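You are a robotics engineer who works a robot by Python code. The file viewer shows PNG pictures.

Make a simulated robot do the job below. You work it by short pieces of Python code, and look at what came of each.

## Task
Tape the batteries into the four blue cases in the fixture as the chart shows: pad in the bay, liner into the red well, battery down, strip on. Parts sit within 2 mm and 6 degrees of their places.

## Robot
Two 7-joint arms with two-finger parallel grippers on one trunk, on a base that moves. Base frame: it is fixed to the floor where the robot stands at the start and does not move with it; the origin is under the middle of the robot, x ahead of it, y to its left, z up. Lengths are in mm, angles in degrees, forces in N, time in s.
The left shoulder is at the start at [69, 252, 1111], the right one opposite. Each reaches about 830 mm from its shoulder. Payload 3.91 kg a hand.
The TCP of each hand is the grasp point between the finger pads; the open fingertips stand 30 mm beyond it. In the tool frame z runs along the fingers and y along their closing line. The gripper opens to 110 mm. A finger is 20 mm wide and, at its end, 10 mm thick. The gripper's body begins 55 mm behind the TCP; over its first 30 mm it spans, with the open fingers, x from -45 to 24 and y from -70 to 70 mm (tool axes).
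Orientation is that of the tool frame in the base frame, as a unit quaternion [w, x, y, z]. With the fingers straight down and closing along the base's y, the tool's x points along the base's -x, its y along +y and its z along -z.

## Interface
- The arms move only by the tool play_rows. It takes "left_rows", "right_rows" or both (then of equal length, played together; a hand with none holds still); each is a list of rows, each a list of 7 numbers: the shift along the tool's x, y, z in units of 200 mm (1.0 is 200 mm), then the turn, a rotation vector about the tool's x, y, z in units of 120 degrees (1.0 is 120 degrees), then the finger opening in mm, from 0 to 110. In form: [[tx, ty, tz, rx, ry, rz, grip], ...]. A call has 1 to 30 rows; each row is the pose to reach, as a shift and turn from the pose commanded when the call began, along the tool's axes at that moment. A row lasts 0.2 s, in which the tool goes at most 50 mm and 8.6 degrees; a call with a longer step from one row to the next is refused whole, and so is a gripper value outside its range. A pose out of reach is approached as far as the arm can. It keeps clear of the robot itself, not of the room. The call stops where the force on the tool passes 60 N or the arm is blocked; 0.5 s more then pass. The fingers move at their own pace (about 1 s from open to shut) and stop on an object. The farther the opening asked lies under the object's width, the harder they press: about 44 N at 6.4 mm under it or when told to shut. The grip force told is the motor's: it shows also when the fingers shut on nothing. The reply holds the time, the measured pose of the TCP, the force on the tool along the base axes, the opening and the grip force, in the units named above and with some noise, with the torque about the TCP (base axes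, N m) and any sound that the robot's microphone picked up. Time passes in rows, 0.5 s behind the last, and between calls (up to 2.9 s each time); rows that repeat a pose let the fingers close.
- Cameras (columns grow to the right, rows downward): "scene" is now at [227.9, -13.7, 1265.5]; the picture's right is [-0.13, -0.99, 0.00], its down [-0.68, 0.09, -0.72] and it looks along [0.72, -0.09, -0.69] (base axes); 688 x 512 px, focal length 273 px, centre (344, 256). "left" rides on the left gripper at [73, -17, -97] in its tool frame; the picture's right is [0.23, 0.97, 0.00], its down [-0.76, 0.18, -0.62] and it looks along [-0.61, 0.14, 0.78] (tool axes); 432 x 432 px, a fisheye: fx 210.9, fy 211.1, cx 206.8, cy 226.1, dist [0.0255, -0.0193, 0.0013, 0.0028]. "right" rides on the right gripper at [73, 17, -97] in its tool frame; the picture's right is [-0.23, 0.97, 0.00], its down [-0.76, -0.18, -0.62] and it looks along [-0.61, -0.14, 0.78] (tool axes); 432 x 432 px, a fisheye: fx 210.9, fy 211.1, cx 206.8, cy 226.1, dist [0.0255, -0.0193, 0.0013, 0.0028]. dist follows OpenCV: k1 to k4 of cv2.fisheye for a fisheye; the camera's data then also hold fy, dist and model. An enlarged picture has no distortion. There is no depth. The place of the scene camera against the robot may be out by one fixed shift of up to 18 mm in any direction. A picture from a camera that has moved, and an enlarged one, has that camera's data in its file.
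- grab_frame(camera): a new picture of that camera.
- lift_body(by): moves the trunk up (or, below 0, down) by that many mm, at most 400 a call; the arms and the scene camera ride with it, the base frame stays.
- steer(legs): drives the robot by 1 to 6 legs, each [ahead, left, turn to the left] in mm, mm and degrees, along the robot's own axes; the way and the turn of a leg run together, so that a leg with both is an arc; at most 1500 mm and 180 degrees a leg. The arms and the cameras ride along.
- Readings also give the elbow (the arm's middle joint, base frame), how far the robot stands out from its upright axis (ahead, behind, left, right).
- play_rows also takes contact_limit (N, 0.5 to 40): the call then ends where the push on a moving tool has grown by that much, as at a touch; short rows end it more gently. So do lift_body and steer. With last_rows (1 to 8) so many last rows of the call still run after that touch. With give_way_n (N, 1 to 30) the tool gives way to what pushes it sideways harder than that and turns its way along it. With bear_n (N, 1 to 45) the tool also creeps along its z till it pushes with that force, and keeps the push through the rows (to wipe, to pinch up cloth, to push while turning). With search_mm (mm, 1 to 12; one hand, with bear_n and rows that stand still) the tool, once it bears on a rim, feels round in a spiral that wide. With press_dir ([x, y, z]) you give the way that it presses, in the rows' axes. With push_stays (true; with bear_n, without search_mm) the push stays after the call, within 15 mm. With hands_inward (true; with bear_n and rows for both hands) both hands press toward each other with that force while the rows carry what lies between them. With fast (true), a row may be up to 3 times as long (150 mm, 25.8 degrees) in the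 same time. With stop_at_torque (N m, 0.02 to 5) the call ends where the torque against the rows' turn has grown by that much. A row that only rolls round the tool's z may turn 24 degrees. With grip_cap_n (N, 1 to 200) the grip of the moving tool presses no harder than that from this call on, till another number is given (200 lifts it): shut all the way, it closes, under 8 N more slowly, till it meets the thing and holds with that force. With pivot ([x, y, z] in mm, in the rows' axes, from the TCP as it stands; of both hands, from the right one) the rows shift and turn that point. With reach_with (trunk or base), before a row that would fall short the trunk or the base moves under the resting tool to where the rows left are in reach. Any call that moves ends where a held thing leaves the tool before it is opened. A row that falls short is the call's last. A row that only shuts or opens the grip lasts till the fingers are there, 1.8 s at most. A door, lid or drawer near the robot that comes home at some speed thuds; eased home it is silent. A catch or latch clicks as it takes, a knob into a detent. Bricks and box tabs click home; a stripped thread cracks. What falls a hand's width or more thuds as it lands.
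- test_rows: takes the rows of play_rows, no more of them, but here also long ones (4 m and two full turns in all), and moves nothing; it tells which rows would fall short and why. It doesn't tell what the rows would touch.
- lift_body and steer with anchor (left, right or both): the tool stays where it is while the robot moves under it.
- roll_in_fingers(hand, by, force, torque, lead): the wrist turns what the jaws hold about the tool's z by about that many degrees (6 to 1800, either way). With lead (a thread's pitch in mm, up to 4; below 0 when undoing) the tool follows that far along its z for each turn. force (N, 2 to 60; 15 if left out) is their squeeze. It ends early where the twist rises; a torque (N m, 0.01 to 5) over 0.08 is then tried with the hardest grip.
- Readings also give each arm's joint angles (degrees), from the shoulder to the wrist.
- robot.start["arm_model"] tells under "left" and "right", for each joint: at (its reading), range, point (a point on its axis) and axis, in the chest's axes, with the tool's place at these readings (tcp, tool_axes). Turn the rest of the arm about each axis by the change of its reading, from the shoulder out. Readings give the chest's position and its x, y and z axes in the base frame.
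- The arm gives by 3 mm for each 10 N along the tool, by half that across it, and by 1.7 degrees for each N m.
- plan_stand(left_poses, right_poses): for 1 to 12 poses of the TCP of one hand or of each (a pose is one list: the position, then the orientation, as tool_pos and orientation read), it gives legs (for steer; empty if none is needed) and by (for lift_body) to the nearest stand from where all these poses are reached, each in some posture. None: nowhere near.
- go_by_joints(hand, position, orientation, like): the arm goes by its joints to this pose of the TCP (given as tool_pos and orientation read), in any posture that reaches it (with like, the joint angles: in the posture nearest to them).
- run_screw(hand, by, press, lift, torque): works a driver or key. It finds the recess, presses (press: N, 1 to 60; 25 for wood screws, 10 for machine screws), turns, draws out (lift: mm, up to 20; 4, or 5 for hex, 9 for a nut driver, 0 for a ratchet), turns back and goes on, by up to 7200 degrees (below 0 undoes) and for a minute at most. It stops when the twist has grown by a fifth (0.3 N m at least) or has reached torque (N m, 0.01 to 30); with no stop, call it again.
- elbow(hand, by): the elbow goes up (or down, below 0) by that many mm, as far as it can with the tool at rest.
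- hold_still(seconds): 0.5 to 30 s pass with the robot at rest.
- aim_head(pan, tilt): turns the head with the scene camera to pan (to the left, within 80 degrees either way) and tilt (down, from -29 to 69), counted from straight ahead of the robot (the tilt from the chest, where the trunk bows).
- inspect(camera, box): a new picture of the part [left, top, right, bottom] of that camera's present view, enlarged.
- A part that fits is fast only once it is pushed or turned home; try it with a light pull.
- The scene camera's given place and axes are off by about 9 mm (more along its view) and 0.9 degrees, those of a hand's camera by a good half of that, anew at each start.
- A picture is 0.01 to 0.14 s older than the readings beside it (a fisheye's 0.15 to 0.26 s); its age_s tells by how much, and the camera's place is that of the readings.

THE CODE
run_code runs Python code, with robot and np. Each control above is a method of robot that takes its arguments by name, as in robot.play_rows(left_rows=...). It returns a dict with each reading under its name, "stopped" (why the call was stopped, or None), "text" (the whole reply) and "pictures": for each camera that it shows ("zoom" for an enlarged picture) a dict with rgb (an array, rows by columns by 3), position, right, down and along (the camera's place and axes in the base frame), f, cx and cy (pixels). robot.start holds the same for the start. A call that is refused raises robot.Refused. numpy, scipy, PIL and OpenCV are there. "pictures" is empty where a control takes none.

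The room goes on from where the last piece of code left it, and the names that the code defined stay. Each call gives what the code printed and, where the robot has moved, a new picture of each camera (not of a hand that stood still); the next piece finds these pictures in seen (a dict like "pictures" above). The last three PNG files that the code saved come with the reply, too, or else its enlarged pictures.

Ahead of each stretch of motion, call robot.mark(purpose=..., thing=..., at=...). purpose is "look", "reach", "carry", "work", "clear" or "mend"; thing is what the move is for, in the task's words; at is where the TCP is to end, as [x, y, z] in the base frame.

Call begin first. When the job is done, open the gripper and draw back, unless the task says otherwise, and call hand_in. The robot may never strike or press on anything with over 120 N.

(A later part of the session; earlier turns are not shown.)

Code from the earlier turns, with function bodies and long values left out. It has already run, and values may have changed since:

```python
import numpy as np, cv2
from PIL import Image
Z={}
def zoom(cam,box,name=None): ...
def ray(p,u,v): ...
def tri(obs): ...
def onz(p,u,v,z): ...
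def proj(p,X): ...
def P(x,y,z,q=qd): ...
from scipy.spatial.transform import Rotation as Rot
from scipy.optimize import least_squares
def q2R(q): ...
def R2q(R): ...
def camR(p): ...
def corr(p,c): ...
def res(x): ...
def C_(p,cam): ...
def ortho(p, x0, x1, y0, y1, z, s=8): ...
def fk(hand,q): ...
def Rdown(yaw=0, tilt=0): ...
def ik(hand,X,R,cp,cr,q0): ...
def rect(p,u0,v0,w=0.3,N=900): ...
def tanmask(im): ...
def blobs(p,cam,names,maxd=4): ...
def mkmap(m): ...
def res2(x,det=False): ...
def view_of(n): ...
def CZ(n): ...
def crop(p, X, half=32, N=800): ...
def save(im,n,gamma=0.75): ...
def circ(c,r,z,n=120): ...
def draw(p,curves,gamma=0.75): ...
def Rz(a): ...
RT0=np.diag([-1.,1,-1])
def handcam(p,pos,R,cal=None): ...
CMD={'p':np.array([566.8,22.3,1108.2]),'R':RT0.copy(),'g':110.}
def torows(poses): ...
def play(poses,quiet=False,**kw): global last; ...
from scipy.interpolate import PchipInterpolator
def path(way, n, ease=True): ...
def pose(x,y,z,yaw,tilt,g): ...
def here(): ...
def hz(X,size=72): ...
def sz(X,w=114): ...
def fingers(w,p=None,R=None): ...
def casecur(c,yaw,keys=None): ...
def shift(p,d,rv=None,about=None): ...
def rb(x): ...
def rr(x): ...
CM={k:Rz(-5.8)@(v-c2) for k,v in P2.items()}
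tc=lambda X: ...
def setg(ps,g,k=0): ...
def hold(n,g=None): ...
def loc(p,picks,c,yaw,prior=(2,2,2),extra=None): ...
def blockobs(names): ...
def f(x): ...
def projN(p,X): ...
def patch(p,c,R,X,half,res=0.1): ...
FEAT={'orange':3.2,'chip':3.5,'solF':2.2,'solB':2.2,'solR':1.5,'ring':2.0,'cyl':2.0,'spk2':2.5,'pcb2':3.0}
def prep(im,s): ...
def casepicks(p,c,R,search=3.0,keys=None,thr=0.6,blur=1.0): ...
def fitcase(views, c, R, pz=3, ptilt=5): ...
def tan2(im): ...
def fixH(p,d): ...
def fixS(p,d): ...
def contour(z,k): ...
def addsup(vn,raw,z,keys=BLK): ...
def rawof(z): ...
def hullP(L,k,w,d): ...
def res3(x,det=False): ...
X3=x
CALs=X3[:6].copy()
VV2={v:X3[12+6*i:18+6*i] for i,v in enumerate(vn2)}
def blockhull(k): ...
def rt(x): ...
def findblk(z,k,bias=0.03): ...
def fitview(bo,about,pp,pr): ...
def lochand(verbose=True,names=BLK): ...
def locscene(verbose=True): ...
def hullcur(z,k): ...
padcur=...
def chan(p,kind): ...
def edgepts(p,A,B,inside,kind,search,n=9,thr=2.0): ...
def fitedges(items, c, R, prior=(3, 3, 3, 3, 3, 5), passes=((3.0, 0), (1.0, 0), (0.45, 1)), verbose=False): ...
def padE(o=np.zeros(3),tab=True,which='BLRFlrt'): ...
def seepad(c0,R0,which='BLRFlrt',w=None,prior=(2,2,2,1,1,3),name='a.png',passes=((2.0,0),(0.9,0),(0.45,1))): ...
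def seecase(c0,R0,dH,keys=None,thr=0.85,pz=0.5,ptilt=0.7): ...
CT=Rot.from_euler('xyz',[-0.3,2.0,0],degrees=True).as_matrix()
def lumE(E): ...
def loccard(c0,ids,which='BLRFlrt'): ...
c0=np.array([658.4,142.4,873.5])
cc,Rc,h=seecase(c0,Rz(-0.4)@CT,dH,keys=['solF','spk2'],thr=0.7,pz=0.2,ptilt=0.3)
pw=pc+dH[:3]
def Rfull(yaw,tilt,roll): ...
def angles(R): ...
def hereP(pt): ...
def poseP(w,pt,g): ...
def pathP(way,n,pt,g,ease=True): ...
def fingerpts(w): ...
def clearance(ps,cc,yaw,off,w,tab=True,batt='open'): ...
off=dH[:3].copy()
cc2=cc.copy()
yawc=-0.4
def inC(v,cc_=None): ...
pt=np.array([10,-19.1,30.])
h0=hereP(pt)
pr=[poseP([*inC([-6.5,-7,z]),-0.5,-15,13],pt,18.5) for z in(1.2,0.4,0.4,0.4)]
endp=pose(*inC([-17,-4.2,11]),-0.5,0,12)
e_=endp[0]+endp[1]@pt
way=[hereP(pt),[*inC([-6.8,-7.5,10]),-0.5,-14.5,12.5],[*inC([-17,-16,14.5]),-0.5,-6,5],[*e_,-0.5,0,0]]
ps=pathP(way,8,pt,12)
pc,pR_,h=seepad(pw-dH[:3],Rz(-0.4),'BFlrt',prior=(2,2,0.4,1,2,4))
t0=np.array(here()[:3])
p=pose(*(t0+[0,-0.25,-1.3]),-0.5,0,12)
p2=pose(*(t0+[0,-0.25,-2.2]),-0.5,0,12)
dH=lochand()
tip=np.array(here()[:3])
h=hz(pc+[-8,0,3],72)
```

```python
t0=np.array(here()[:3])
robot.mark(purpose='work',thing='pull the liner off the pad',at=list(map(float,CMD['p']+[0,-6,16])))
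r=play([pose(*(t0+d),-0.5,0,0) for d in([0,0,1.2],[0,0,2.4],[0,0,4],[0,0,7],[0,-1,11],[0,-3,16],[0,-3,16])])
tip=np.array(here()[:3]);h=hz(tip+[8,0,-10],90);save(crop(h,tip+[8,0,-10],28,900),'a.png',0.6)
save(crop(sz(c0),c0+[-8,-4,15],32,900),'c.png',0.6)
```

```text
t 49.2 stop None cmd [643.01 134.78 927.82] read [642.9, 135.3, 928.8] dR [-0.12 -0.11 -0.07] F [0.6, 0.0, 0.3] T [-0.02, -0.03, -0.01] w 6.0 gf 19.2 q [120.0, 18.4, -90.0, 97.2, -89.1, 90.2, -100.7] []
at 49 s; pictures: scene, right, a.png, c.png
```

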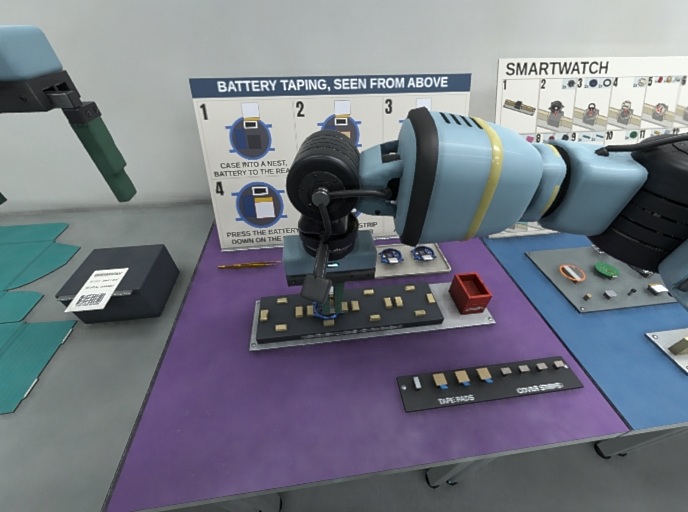

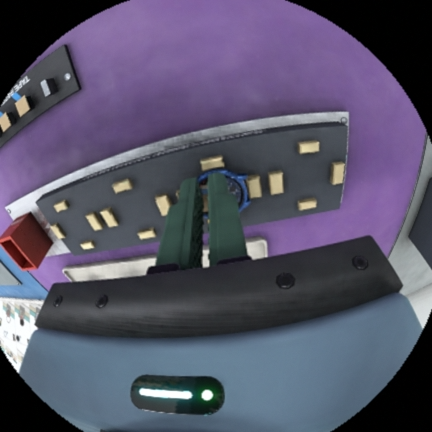

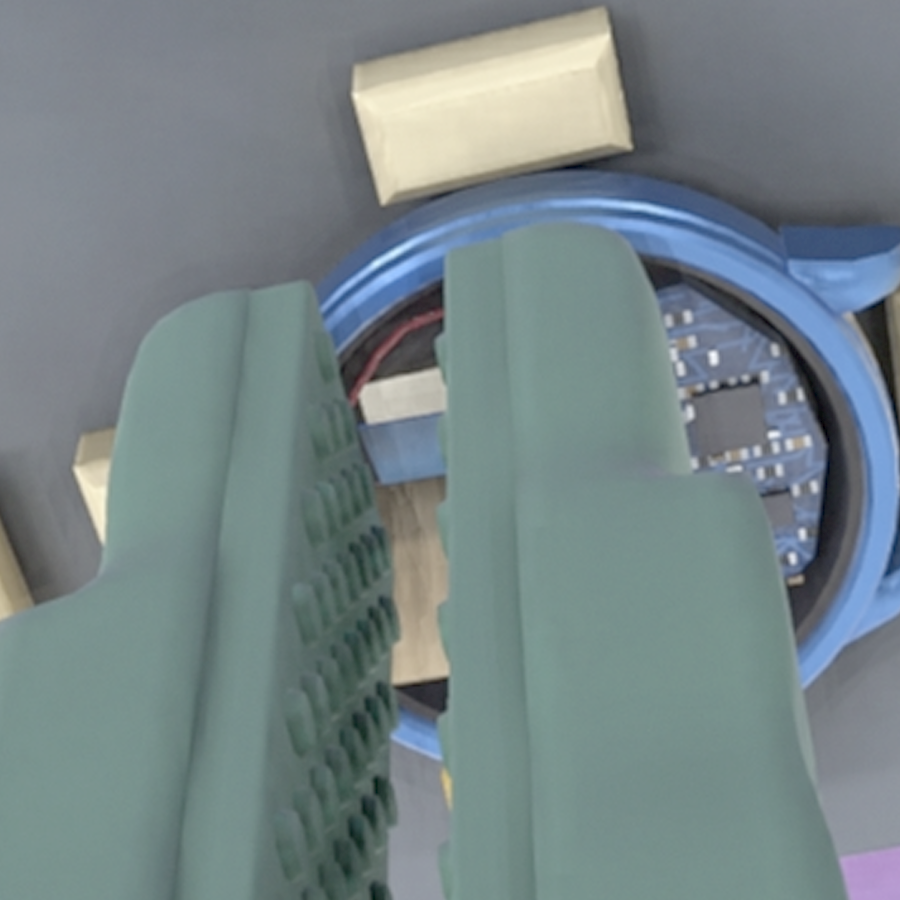

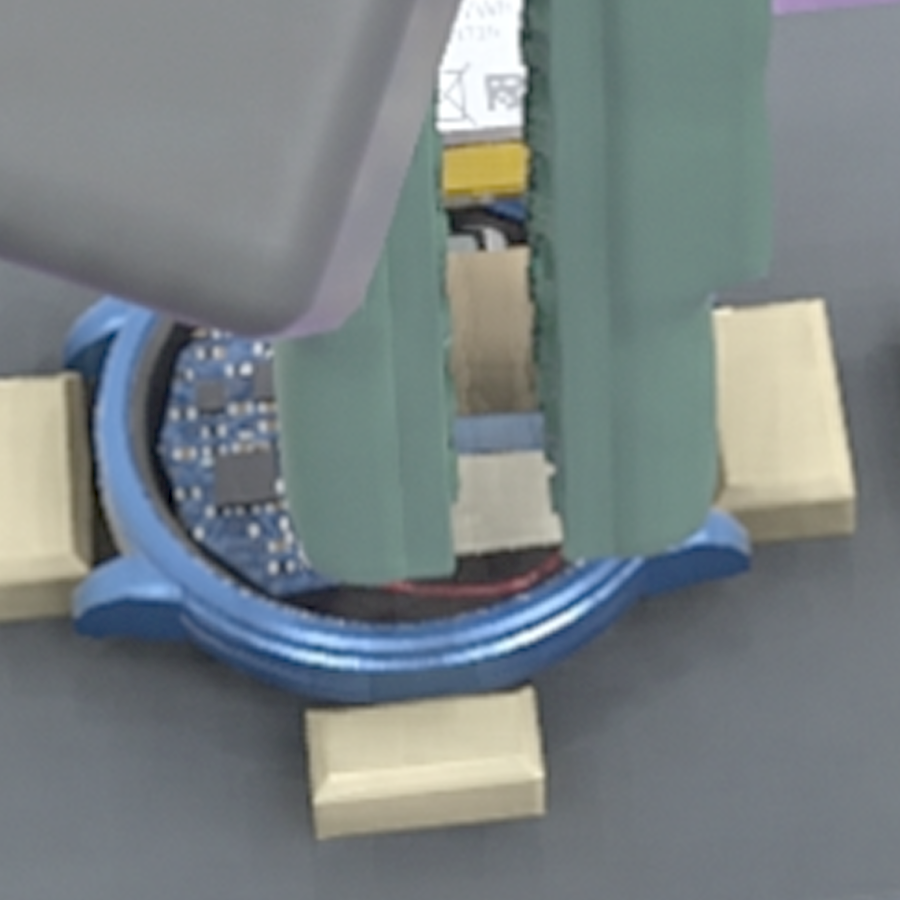

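```python
wa=corr(Z['A_nB'],CALs+VV2['As']);wr=corr(Z['B_r_well'],X3[6:12]+VV2['Br'])
WC=[]
for a,b in(((481,118),(272,358)),((597,111),(162,379)),((621,201),(86,236)),((502,207),(211,210))):
    X,e=tri([(wa,*a),(wr,*b)]);WC.append(X);print(X,e)
WC=np.array(WC);well=WC.mean(0);print(well,'floor',tri([(wa,505,161),(wr,245,325)]))
tgt=well+[-10.5,0,9]-np.array([-2,0.3,1.2])
robot.mark(purpose='carry',thing='liner into the red well',at=list(map(float,tgt+[0,0,30])))
ps=path([here(),[644,100,912,-0.5,0,0],[tgt[0],-40,tgt[2]+9,-0.5,0,0],[*tgt,-0.5,0,0]],12)
print(tgt)
if 895<well[2]<915:
    r=play(ps+[ps[-1]])
    tip=np.array(here()[:3]);h=hz(tip+[8,0,-10],100)
    Image.fromarray(draw(crop(h,tip+[8,0,-10],36,900),[(np.r_[WC,WC[:1]]-[-2,0.3,1.2],(0,255,0))])).save('a.png')
    save(crop(sz(well),well+[0,0,5],40,900),'b.png',0.6)
    dS=locscene();s_=fixS(sz(c0),dS);save(crop(s_,c0+[0,0,8],30,900),'c.png',0.7)
```

```text
[685.39 -81.39 900.7 ] [0.2, 0.2]
[ 687.95 -122.4   897.15] [0.9, 0.9]
[ 630.44 -119.24  903.47] [0.7, 0.7]
[630.3  -79.72 905.05] [0.9, 0.9]
[ 658.52 -100.68  901.59] floor (array([679.15, -90.03, 886.47]), [1.2, 1.2])
[ 650.02 -100.98  909.39]
t 52.0 stop None cmd [ 650.02 -100.98  939.39] read [650.9, -102.0, 939.7] dR [-0.   -0.11 -0.07] F [-0.4, -0.2, 0.2] T [0.0, 0.0, -0.02] w 6.0 gf 19.5 q [119.7, 54.0, -88.4, 108.8, -88.9, 91.9, -124.6] []
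scene off [-0.59  0.49  1.15 -0.08 -0.01 -0.01] 15 rms 0.25
at 52 s; pictures: scene, right, a.png, b.png, c.png
```

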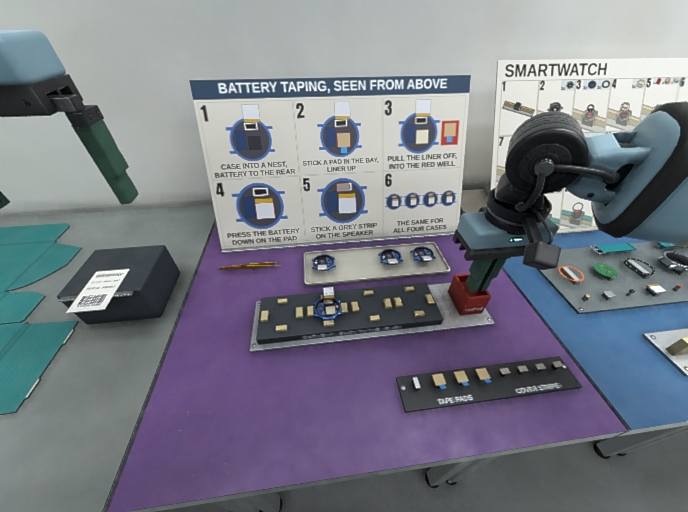

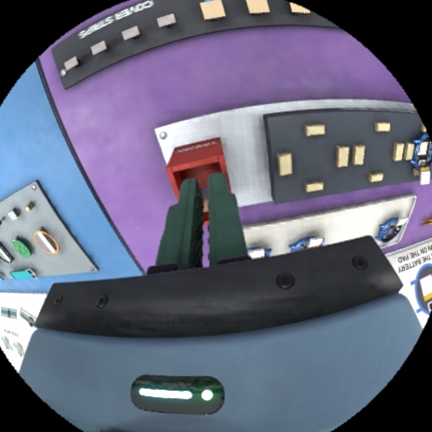

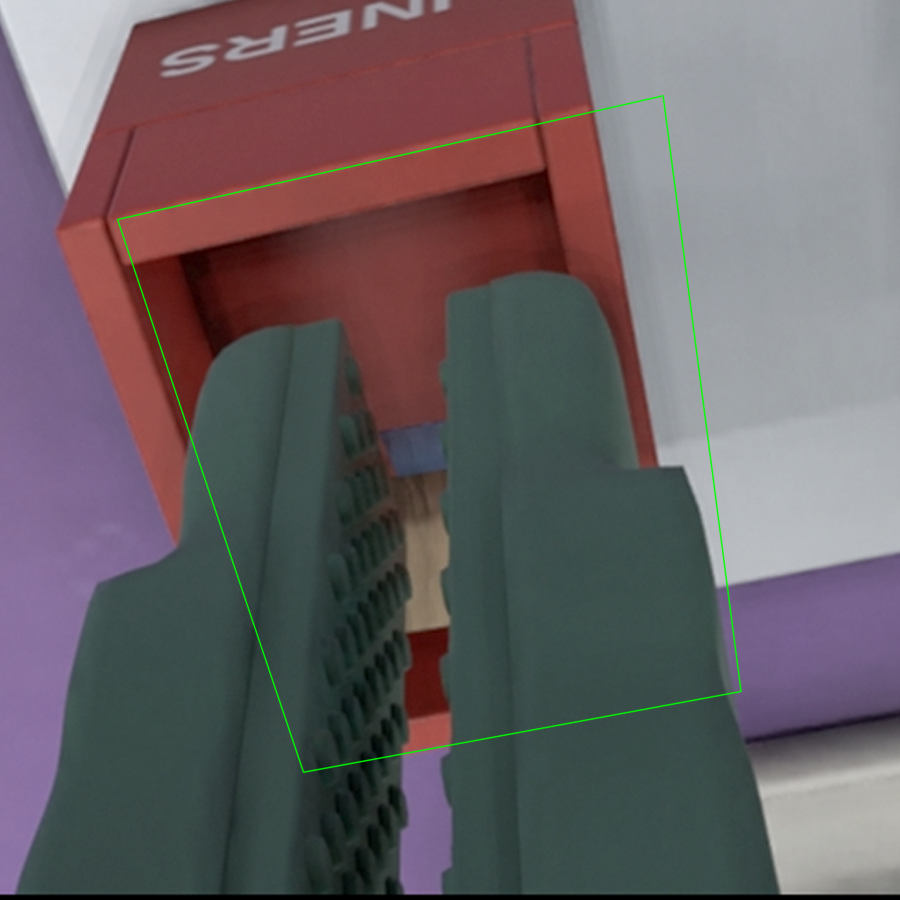

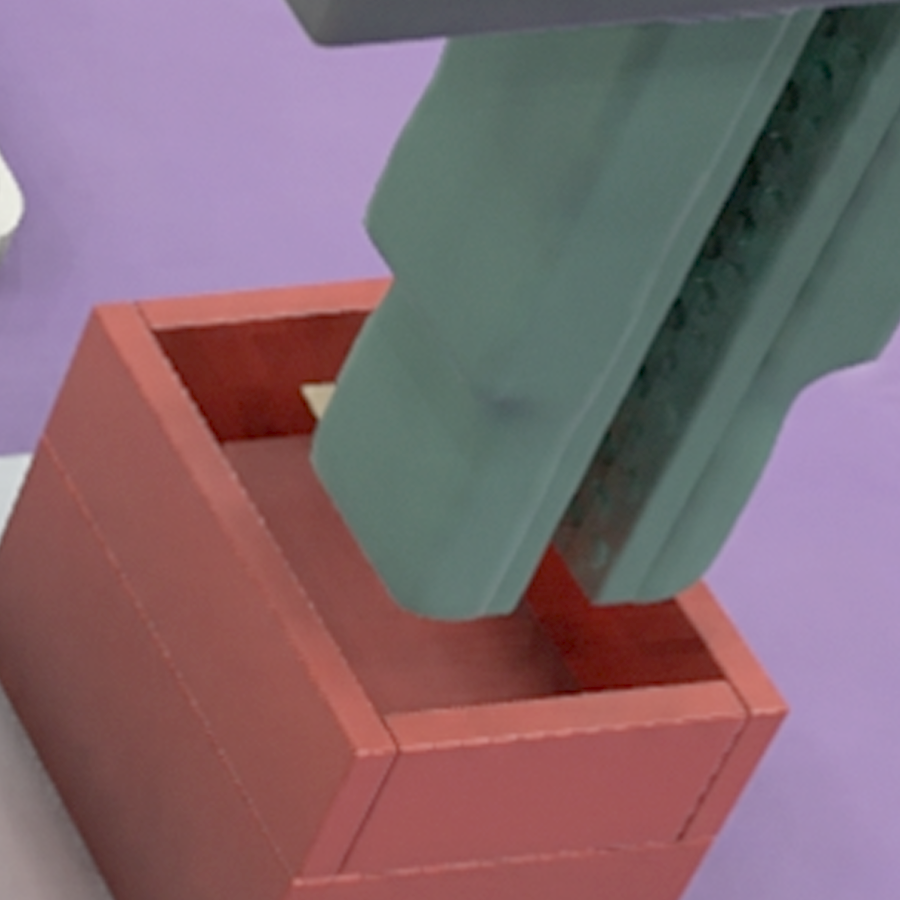

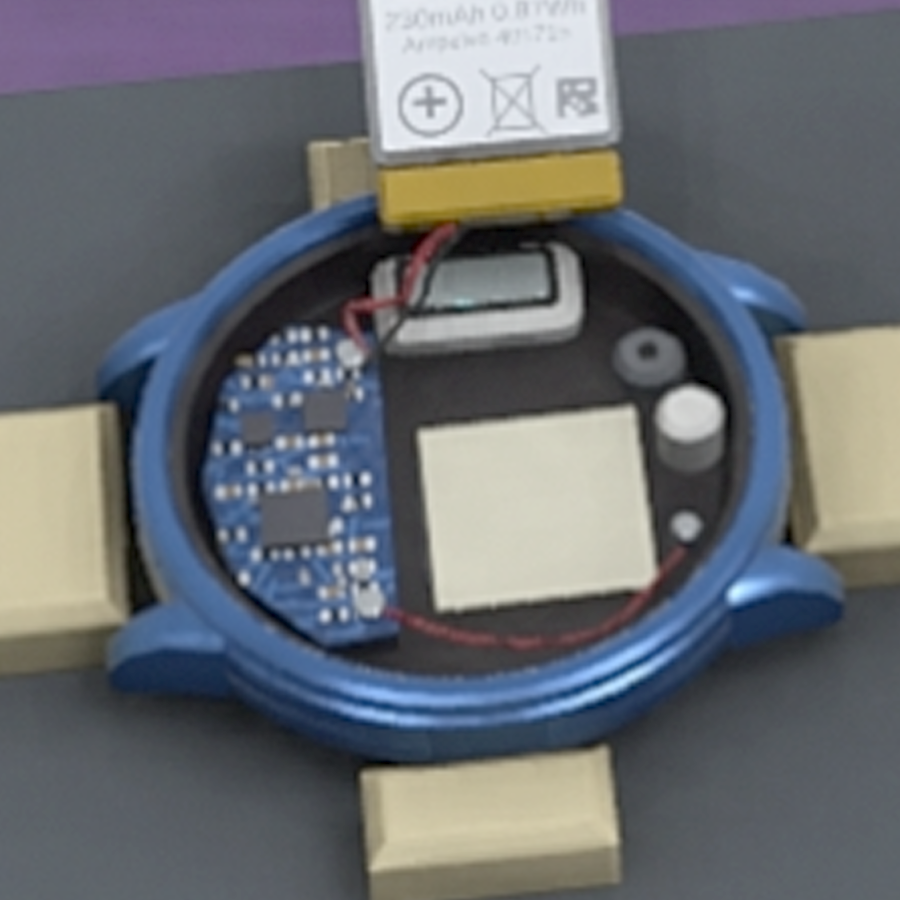

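```python
dH=lochand();Hw=crop(h,tip+[8,0,-10],36,900);Hw=fixH(Hw,dH)
Sw=fixS(crop(sz(well),well+[0,0,5],40,900),dS)
FL=tri([(Hw,587,104),(Sw,358,755),(wa,502,207)]);FR=tri([(Hw,58,230),(Sw,788,711),(wa,621,201)]);BL=tri([(Sw,95,306),(wa,481,118),(wr,272,358)])
print(FL,FR,BL,'tips',tip+dH[:3])
zt=FL[0][2];print('inner',onz(Hw,545,171,zt),onz(Hw,128,264,zt),onz(Sw,153,331,zt),'floor',onz(Sw,222,442,zt-15),onz(Sw,580,691,zt-15))
ps_=casepicks(s_,c0,Rz(-0.4)@CT,3,blur=2,keys=[k for k in FEAT if k!='orange']);cc,Rc,e,sd=fitcase([(s_,ps_,0.2)],c0,Rz(-0.4)@CT,pz=0.1,ptilt=.3);print(cc,e)
pq=fitedges([(s_,lumE(padE(which='BLRF')))],cc+[-3.5,-4.2,5.2],Rz(-0.4),prior=(3,3,.01,.01,.01,4));print('pad in case',Rz(-e[2])@(pq[0]-cc),pq[2])
```

```text
hand off [-1.25  4.43  0.18  0.06 -0.02  0.07] ['n4R', 'n4F', 'n4B'] rms 0.07
(array([630.46, -80.37, 904.25]), [0.3, 1.0, 1.0]) (array([ 630.6 , -119.48,  903.17]), [0.2, 0.6, 0.6]) (array([684.85, -81.34, 901.22]), [0.3, 0.3, 0.3]) tips [648.77 -96.55 909.57]
inner [634.26 -84.39 904.25] [ 633.94 -114.97  904.25] [678.43 -83.47 904.25] floor [676.81 -94.1  889.25] [ 644.32 -112.71  889.25]
[658.45 141.5  873.5 ] [-0.33  1.81 -0.86]
pad in case [-3.27 -4.54  5.2 ] [-0.   -0.    0.18]
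at 52 s; pictures: 376_zoom.png, 377_zoom.png, 378_zoom.png
```

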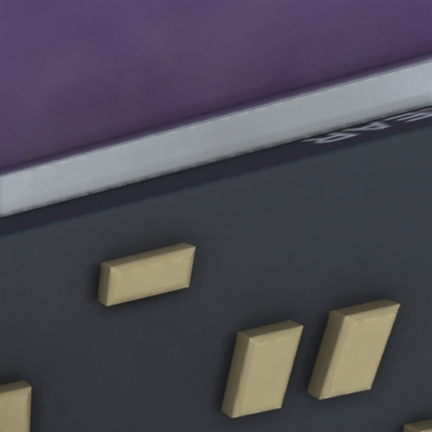

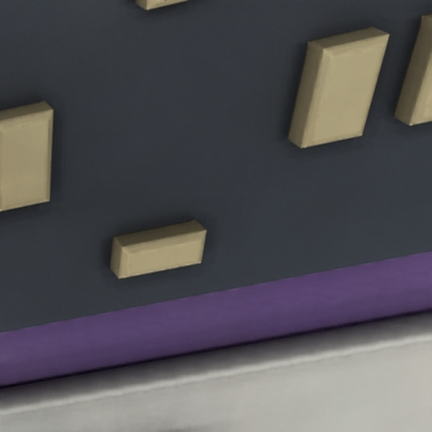

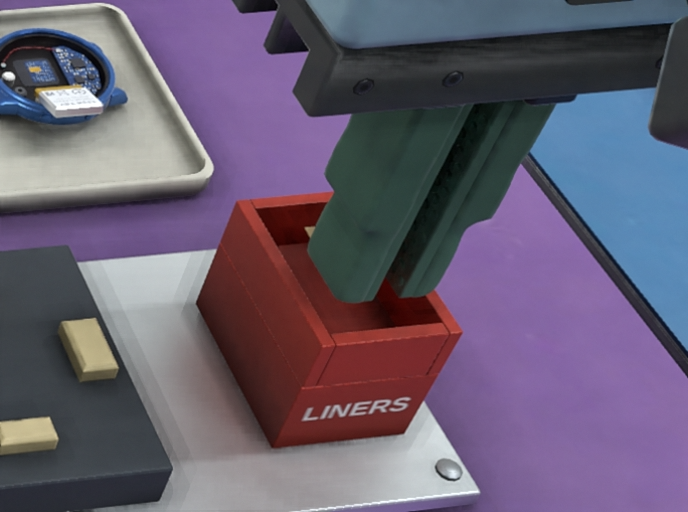

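```python
t0=np.array(here()[:3])
p=pose(*(t0+[-1,0.5,-3]),-0.5,0,0);q=(p[0],p[1],12.)
r=play([p,p,q,q])
save(crop(sz(well),well+[0,0,0],40,900),'b.png',0.6)
cc2=np.array([658.45,141.6,873.5]);yawc=-0.8;off=np.array([-1.8,0.3,1.0])
pe=np.array([10,0,30.])
robot.mark(purpose='reach',thing='battery of the second case, from behind',at=list(map(float,inC([55,-3.9,38]))))
h0=hereP(pe)
way=[h0,[h0[0]+8,h0[1]+25,h0[2]+14,-0.6,2,0],[*inC([39,-30,38]),yawc,13,0],[*inC([39,-3.9,13]),yawc,15,0]]
ps=pathP(way,13,pe,0);ps=setg(ps[:2],12)+ps[2:];print(clearance(ps,cc2,yawc,off,0,tab=False))
print(robot.test_rows(right_rows=torows(ps))['text'])
r=play(ps+[ps[-1]]*2)
dH=lochand();off=dH[:3].copy()
cc,Rc,h=seecase(cc2,Rz(yawc)@CT,dH,keys=[k for k in FEAT if k!='orange'],thr=0.8,pz=0.2,ptilt=0.3)
print('edge in case',Rz(-yawc)@(CMD['p']+CMD['R']@pe+off-cc))
h=fixH(hz(cc+[20,0,12],90),dH);Hb=crop(h,cc+[20,0,12],30,900)
Image.fromarray(draw(Hb,fingers(0,CMD['p']+off)+[([Rc@CM[k]+cc],(0,255,0)) for k in('batTL','batTR','plus','yelBL','yelBR','knee')],0.7)).save('a.png')
dS=locscene();Sw=crop(fixS(sz(well),dS),well+[0,0,-5],35,900);save(Sw,'c.png',0.6)
```

```text
t 53.1 stop None cmd [ 649.02 -100.48  936.39] read [648.4, -98.9, 935.9] dR [-0.12 -0.11 -0.07] F [0.3, 0.7, -0.6] T [0.0, 0.05, -0.01] w 11.9 gf 0.0 q [119.4, 53.9, -88.6, 109.1, -89.2, 91.7, -124.3] [('left_mean force', [-0.13, -0.07, -0.16]), ('right_mean force', [0.23, 0.02, 0.17])]
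[None, None, None, None, None, None, None, None, None, None, None, None, None]
every row is in reach
t 56.3 stop None cmd [716.61 136.61 911.89] read [717.4, 136.2, 910.8] dR [ 0.25 -0.05  0.07] F [-0.8, 0.3, -0.1] T [0.02, -0.02, -0.01] w 0.0 gf 34.3 q [117.0, 7.4, -90.0, 61.5, -79.1, 97.4, -124.5] [('left_mean force', [-0.08, 0.0, 0.48]), ('right_mean force', [0.08, -0.19, -0.49])]
hand off [-1.93 -0.14 -0.05  0.33  0.04  0.11] ['n1L', 'n1R', 'n1F', 'n1B', 'n2L', 'n3L', 'n3R', 'n3F', 'n3B', 'n4L', 'n4R', 'n4F', 'n4B'] rms 0.28
case [658.82 141.54 873.4 ] [-0.3   2.04 -1.07] 1.7 {'chip': 0.82, 'solB': 0.9, 'solR': 0.93, 'ring': 0.9, 'cyl': 0.94, 'pcb2': 0.86}
edge in case [38.51 -4.29 12.05]
scene off [-0.25  0.34 -0.03 -0.06 -0.02 -0.  ] 15 rms 0.25
at 56 s; pictures: scene, right, b.png, a.png, c.png
```

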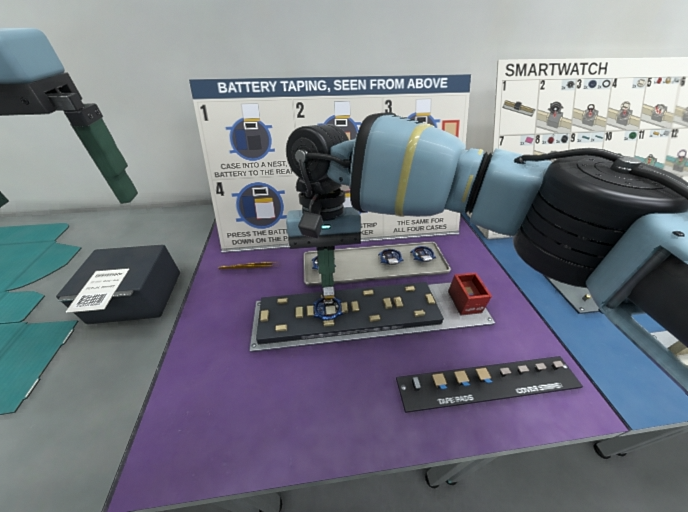

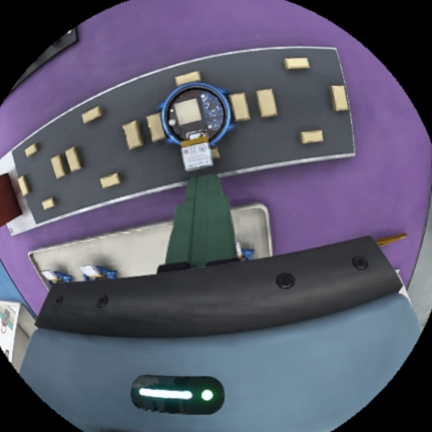

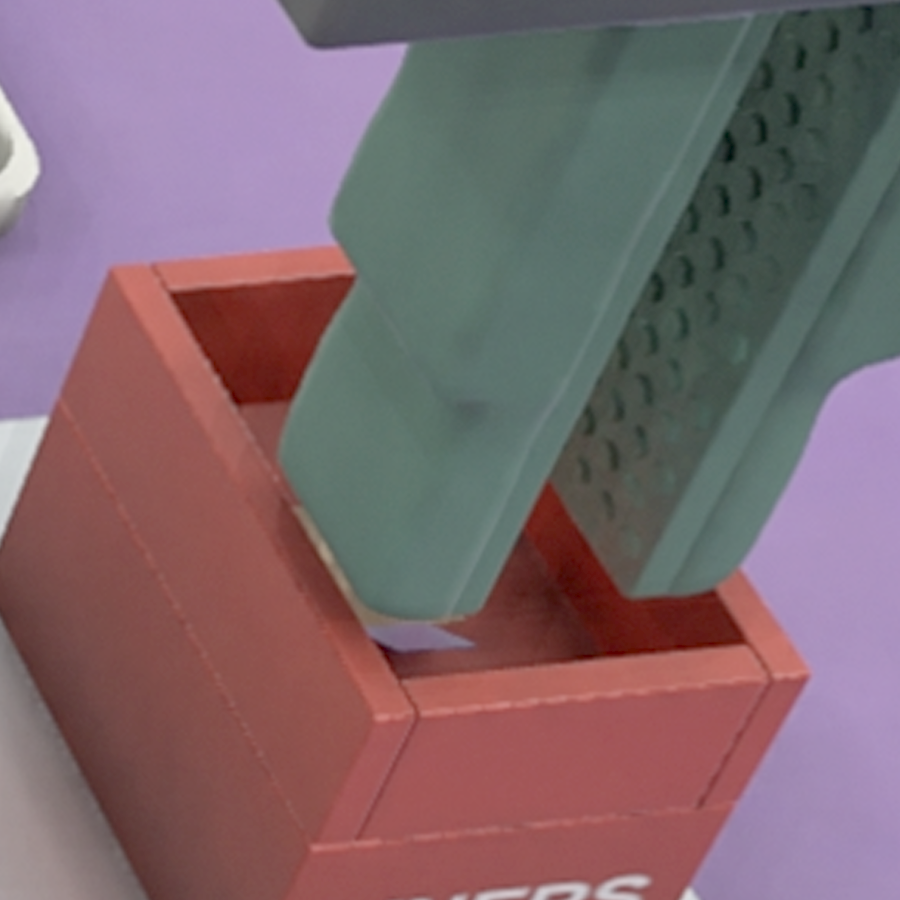

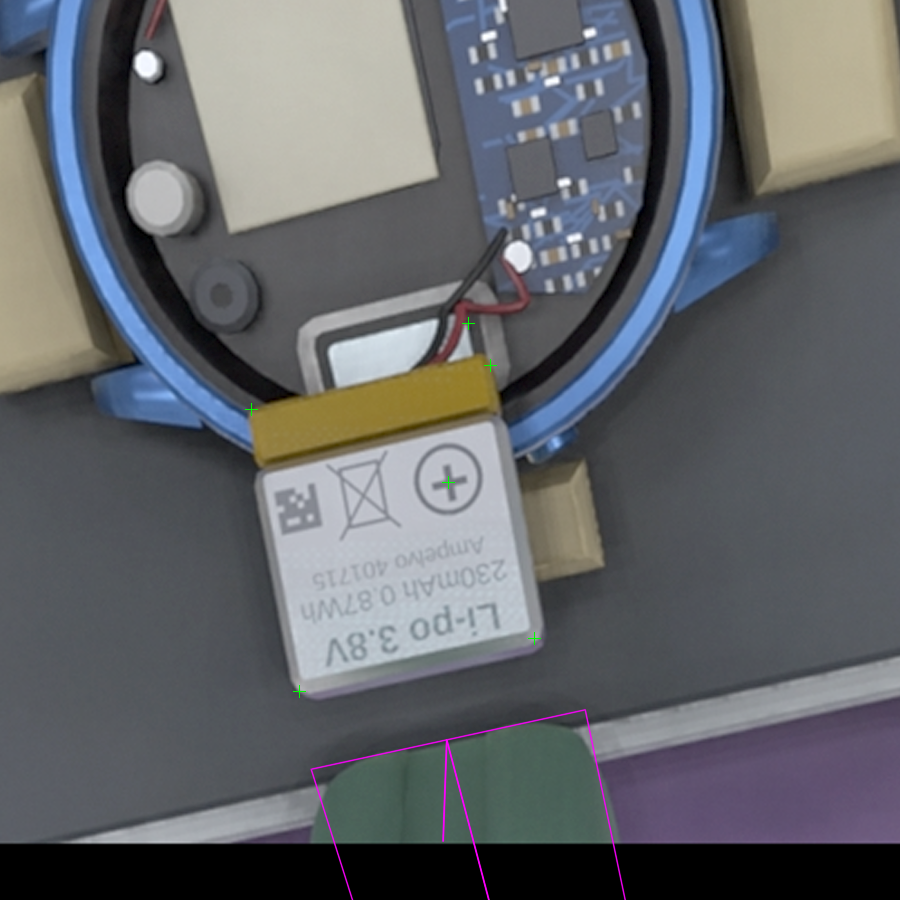

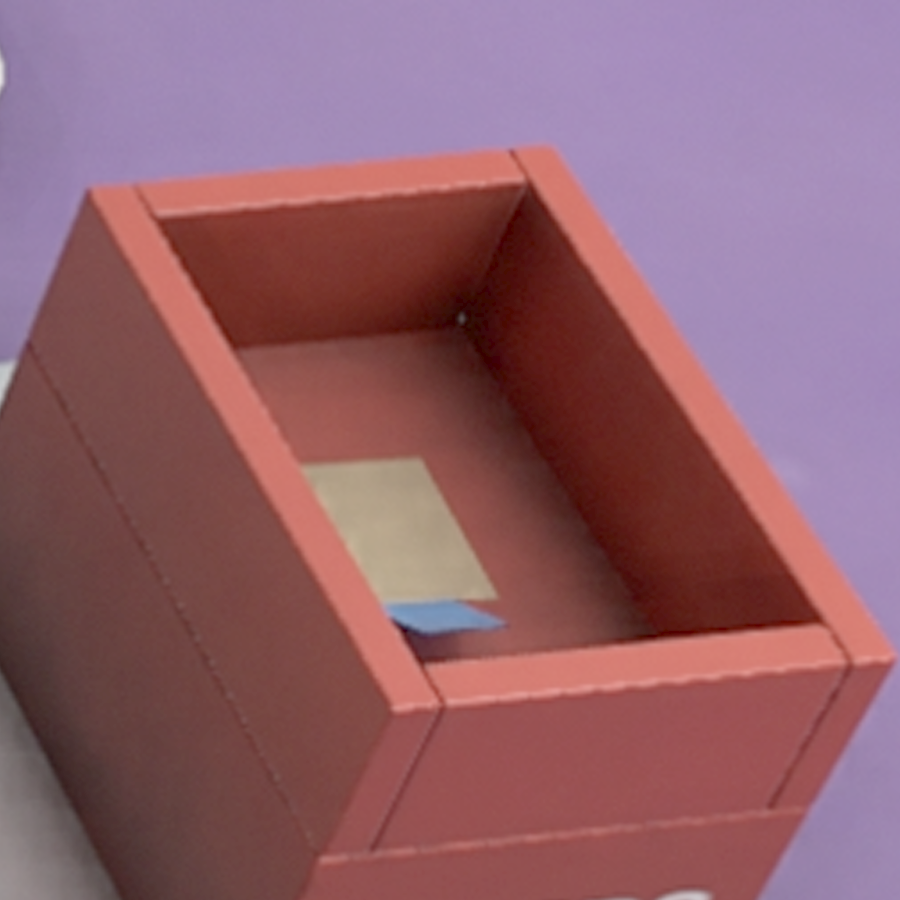

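```python
Htop=fixH(hz(cc+[0,0,6],76),dH);Ht=crop(Htop,cc+[0,0,6],26,1000)
pk=casepicks(Htop,cc,Rc,2.0,thr=0.6);print({k:v[1] for k,v in pk.items()})
im=draw(Ht,[([Rc@CM[k]+cc],(0,255,0)) for k in list(FEAT)+['knee']]+[(circ(cc,19.4,cc[2]+9.5),(255,0,0))],0.7);Image.fromarray(im).save('a.png')
Stop=crop(fixS(sz(cc),dS),cc+[5,0,10],32,1000);save(Stop,'b.png',0.7)
```

```text
{'chip': 0.82, 'solF': 0.81, 'solB': 0.9, 'solR': 0.93, 'ring': 0.9, 'cyl': 0.93, 'spk2': 0.68, 'pcb2': 0.85}
at 56 s; pictures: a.png, b.png
```

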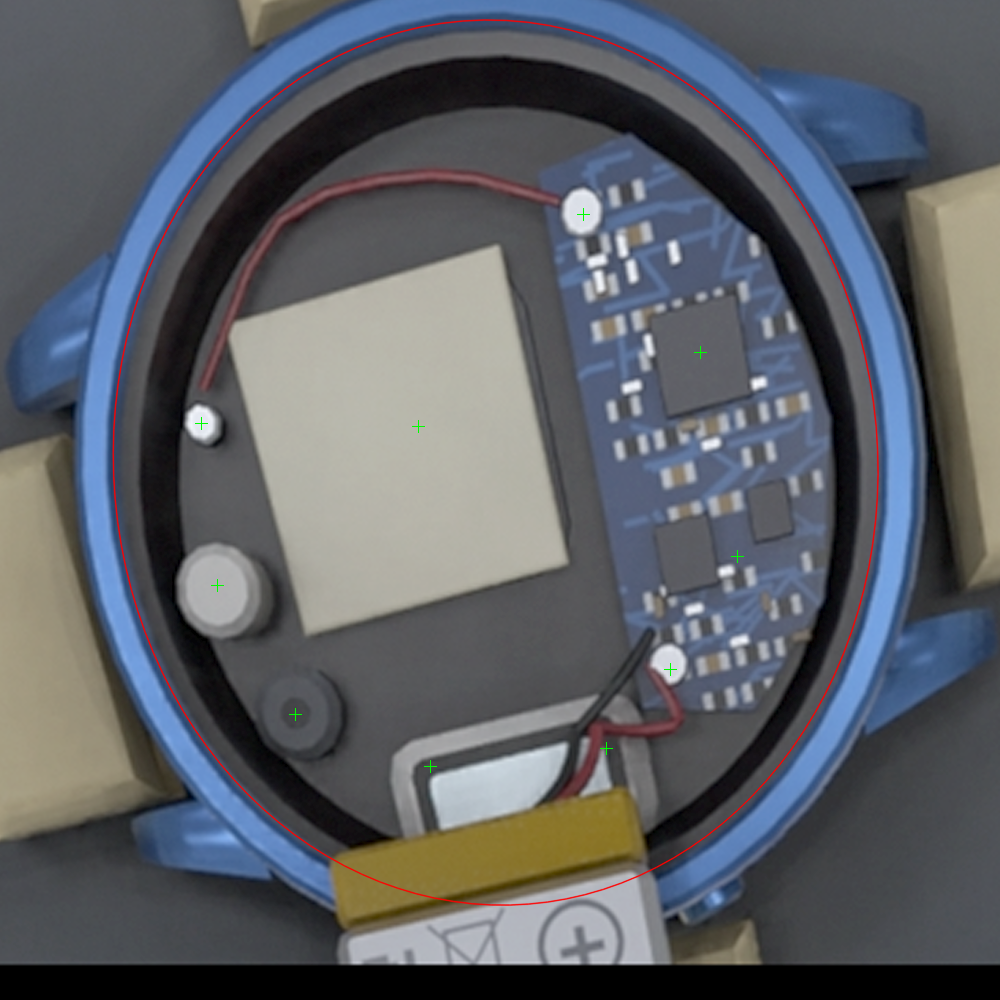

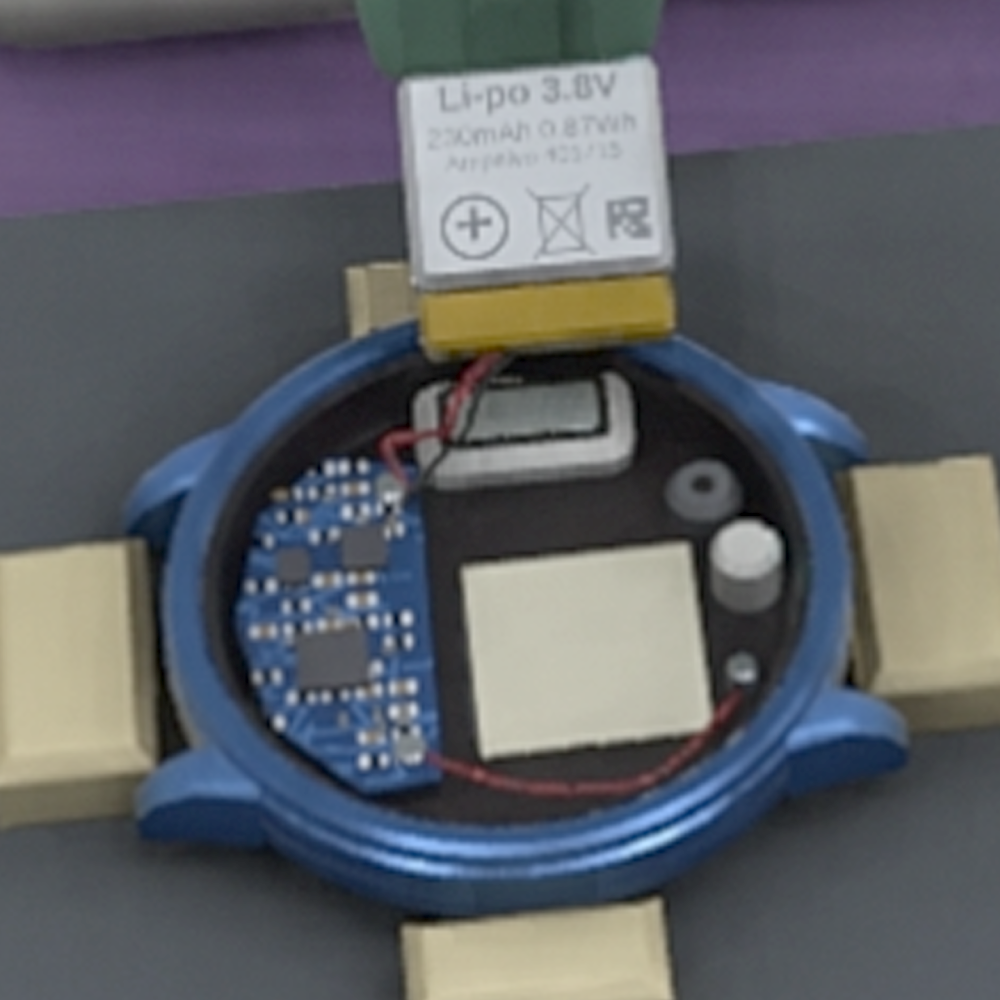

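```python
FT={'knee':((598,730),(447,432)),'solF':((582,210),(409,747)),'solB':((668,663),(390,490)),'solR':((202,424),(741,665)),'cyl':((217,586),(746,545)),'ring':((296,714),(703,485)),'chip':((702,353),(333,655)),'plus':((580,946),(475,226)),
'pFL':((499,244),(483,757)),'pFR':((230,326),(716,735)),'pBR':((305,636),(690,541)),'pBL':((569,562),(461,566)),'spkc':((415,765),(608,430))}
PT={}
for k,(a,b) in FT.items(): PT[k],e=tri([(Ht,*a),(Stop,*b)])
rimH=[(495,29),(330,85),(200,215),(118,440),(150,660),(240,805),(735,800),(840,650),(877,480),(830,270),(700,95)]
rimS=[(200,620),(235,490),(330,385),(690,365),(790,455),(822,570),(795,690)]
s=least_squares(lambda x:[np.linalg.norm(onz(p,u,v,x[3])[:2]-x[:2])-x[2] for p,L in((Ht,rimH),(Stop,rimS)) for u,v in L],[658.8,141.5,19.4,883],loss='soft_l1',f_scale=.2);print(s.x,s.fun)
cN=np.array([s.x[0],s.x[1],873.5]);d=PT['solB']-PT['solF'];yN=np.degrees(np.arctan2(d[1],d[0]));print('yaw',yN)
for k in PT: print(k,Rz(-yN)@(PT[k]-cN),'old',(CT@CM[k]) if k in CM else '')
for uv in((390,758),(632,690),(658,810)): print('spk',Rz(-yN)@(onz(Ht,*uv,881.5)-cN))
for uv in((300,935),(538,645),(258,480),(505,420)): print('batt',Rz(-yN)@(onz(Hb,*uv,873.5+(20.5 if uv[1]>600 else 15.8))-cN))
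print('batTL',Rz(-yN)@(tri([(Hb,527,632),(Stop,410,75)])[0]-cN),'batTR',Rz(-yN)@(tri([(Hb,302,680),(Stop,648,58)])[0]-cN))
```

```text
[659.2  141.16  19.68 881.56] [ 0.15 -0.49 -0.81 -0.39 -0.12  0.09 -0.88 -0.39  0.04  0.04  0.41  0.32
 -0.28  0.07  0.4   0.26 -0.02  0.4 ]
yaw -1.048950517253454
knee [11.34  3.32  8.74] old [12.62  2.98  8.04]
solF [-11.49   7.38   6.84] old [-10.86   7.     7.3 ]
solB [8.94 7.38 6.33] old [9.64 7.   6.54]
solR [ -7.08 -13.87   6.08] old [ -6.72 -14.27   6.38]
cyl [  0.46 -14.86   8.36] old [  0.77 -15.17   8.43]
ring [  7.   -12.73   6.42] old [  7.37 -13.11   6.64]
chip [-4.24 11.84  7.18] old [-3.85 11.47  7.71]
plus [21.2   0.63 17.24] old [21.72  0.26 17.32]
pFL [-11.42   2.87   4.95] old 
pFR [-11.17 -11.68   4.56] old 
pBR [  3.42 -11.48   5.37] old 
pBL [3.11 3.23 5.38] old 
spkc [10.87 -6.88  8.02] old 
spk [10.24 -8.06  8.  ]
spk [9.86 5.28 8.  ]
spk [15.79  5.41  8.  ]
batt [ 47.76 -15.75  20.5 ]
batt [32.05  4.42 20.5 ]
batt [ 18.63 -11.66  15.8 ]
batt [18.52  4.92 15.8 ]
batTL [31.01  4.02 21.32] batTR [ 31.03 -11.36  20.87]
at 56 s; pictures: none, as the robot has not moved
```

```python
cc2=np.array([658.8,141.5,873.5]);yawc=-1.0
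def flipway(th):
    H=np.array([11.8,8.7]);t=np.radians(th);u=np.array([np.cos(t),np.sin(t)])
    beta=np.interp(th,[20,60,100,150,180],[15,15,6,-8,-10]);b=np.radians(beta)
    if th<=75:
        s=np.interp(th,[22,50,75],[6,5,5]);e=H+23.6*u-s*np.array([np.sin(b),np.cos(b)])
    else: e=H+np.interp(th,[75,120,180],[18.6,17.5,16.5])*u+0.3*np.array([u[1],-u[0]])
    return [*inC([e[0],-3.9,e[1]]),yawc,beta,0]
ths=[22,27,33,40,48,57,67,78,90,103,116,129,141,152,161,168,173]
w0=flipway(22);ps=[poseP([*inC([35.5,-3.9,12]),yawc,15,0],pe,0)]+[poseP(flipway(t),pe,0) for t in ths]
print(clearance(ps,cc2,yawc,off,0,tab=False,batt=None))
robot.mark(purpose='work',thing='swing the battery over onto the pad',at=list(map(float,ps[-1][0])))
r=play(ps+[ps[-1]],contact_limit=3)
print(hereP(pe),Rz(-yawc)@(np.array(hereP(pe)[:3])+off-cc2))
h=hz(cc2-off+[0,0,10],90);save(crop(h,cc2-off+[0,0,10],30,900),'a.png',0.7)
save(crop(sz(cc2),cc2+[0,0,12],32,900),'b.png',0.7)
```

```text
[None, None, None, None, None, None, None, ('rim', 15.5), ('rim', 16.0), ('rim', 15.9), ('rim', 15.4), ('rim', 14.6), ('rim', 13.3), ('cyl', 11.2), ('cyl', 8.7), ('cyl', 6.4), ('cyl', 4.6), ('cyl', 3.2)]
t 60.4 stop None cmd [660.89 137.74 915.82] read [663.0, 138.5, 915.9] dR [-0.01  0.13 -0.27] F [0.7, 0.2, -0.7] T [0.01, 0.04, -0.01] w 0.0 gf 33.9 q [122.6, 18.3, -95.0, 99.8, -96.9, 84.4, -96.8] []
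[np.float64(656.0019026402548), np.float64(137.82476332378997), np.float64(884.5735667152604), np.float64(-0.9999999999999998), np.float64(-9.533333333333333), np.float64(0.0)] [-4.66 -3.9  11.02]
at 60 s; pictures: scene, right, a.png, b.png
```

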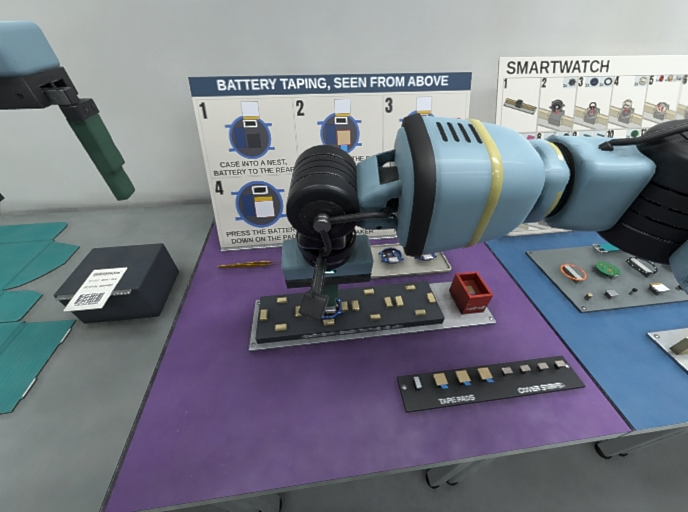

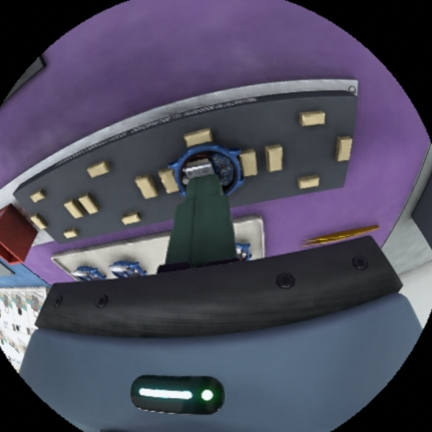

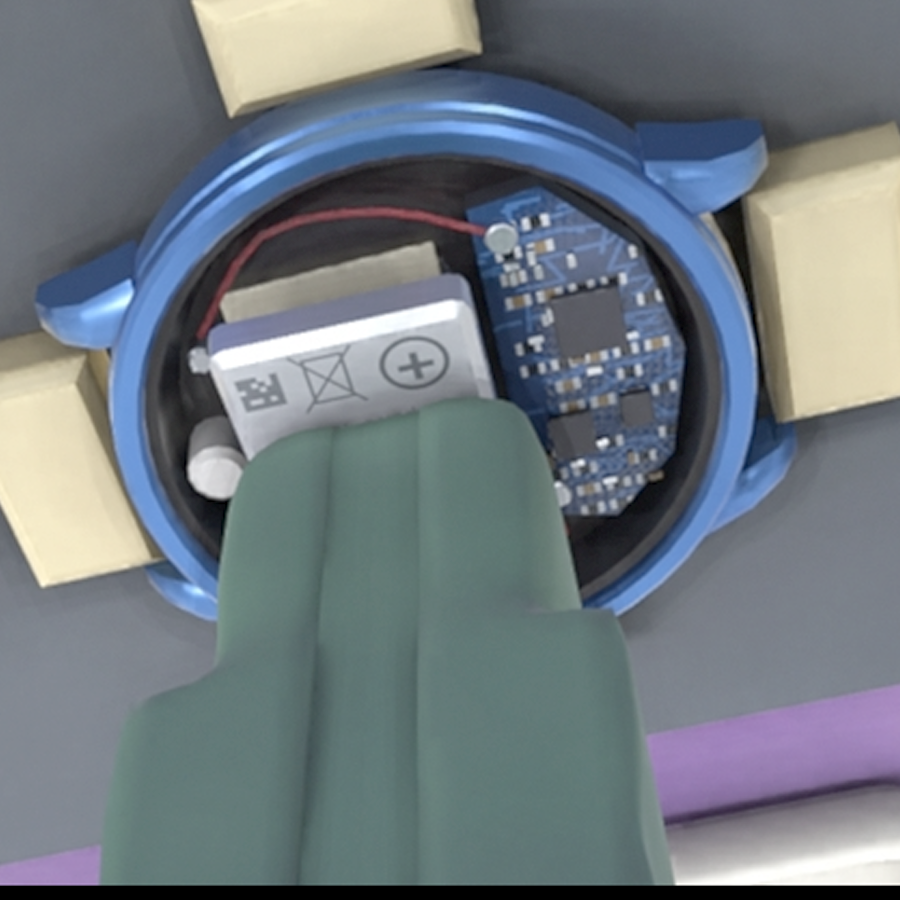

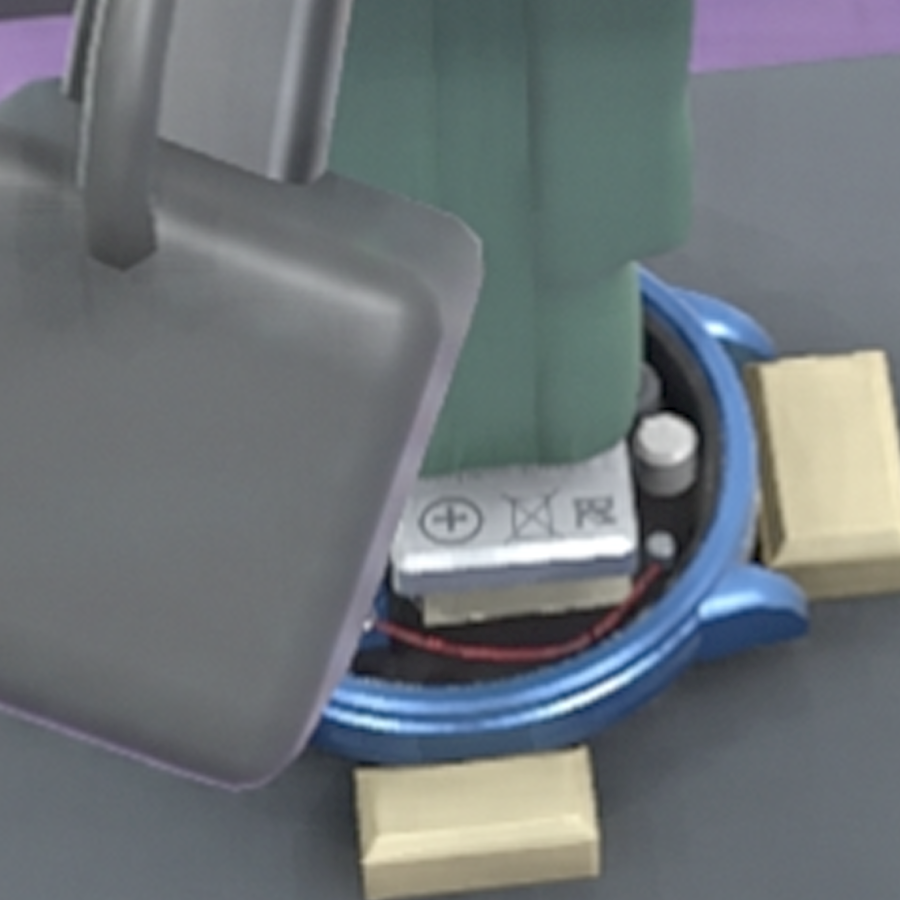

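```python
robot.mark(purpose='work',thing='press the battery down on the pad',at=list(map(float,CMD['p']-[0,0,2])))
ps=[poseP([*inC([-5.2,-3.9,z]),yawc,-9.5,0],pe,0) for z in(9.6,8.2,6.5,4.8,3.8,3.8,3.8,3.8,3.8)]
r=play(ps)
dH=lochand();print('edge in case',Rz(-yawc)@(CMD['p']+CMD['R']@pe+dH[:3]-cc2))
h=fixH(hz(cc2+[0,0,8],80),dH);save(crop(h,cc2+[0,0,8],28,900),'a.png',0.7)
save(crop(sz(cc2),cc2+[0,0,12],32,900),'b.png',0.7)
```

```text
t 62.2 stop None cmd [660.37 137.75 908.59] read [661.2, 138.7, 912.7] dR [-0.01 -0.02 -0.27] F [0.5, -2.0, 8.3] T [-0.02, 0.05, 0.0] w 0.0 gf 33.7 q [122.3, 18.3, -95.1, 99.9, -97.3, 84.2, -96.6] [('left_mean force', [-0.05, 0.15, -0.27]), ('right_mean force', [0.21, -0.91, 7.73])]
hand off [-1.56  0.75  5.01  0.16 -0.2  -0.1 ] ['n1L', 'n1R', 'n1F', 'n1B', 'n2L', 'n2F', 'n3L', 'n3R', 'n3F', 'n3B', 'n4L', 'n4R', 'n4F', 'n4B'] rms 0.25
edge in case [-4.85 -3.    8.86]
at 62 s; pictures: scene, a.png, b.png
```

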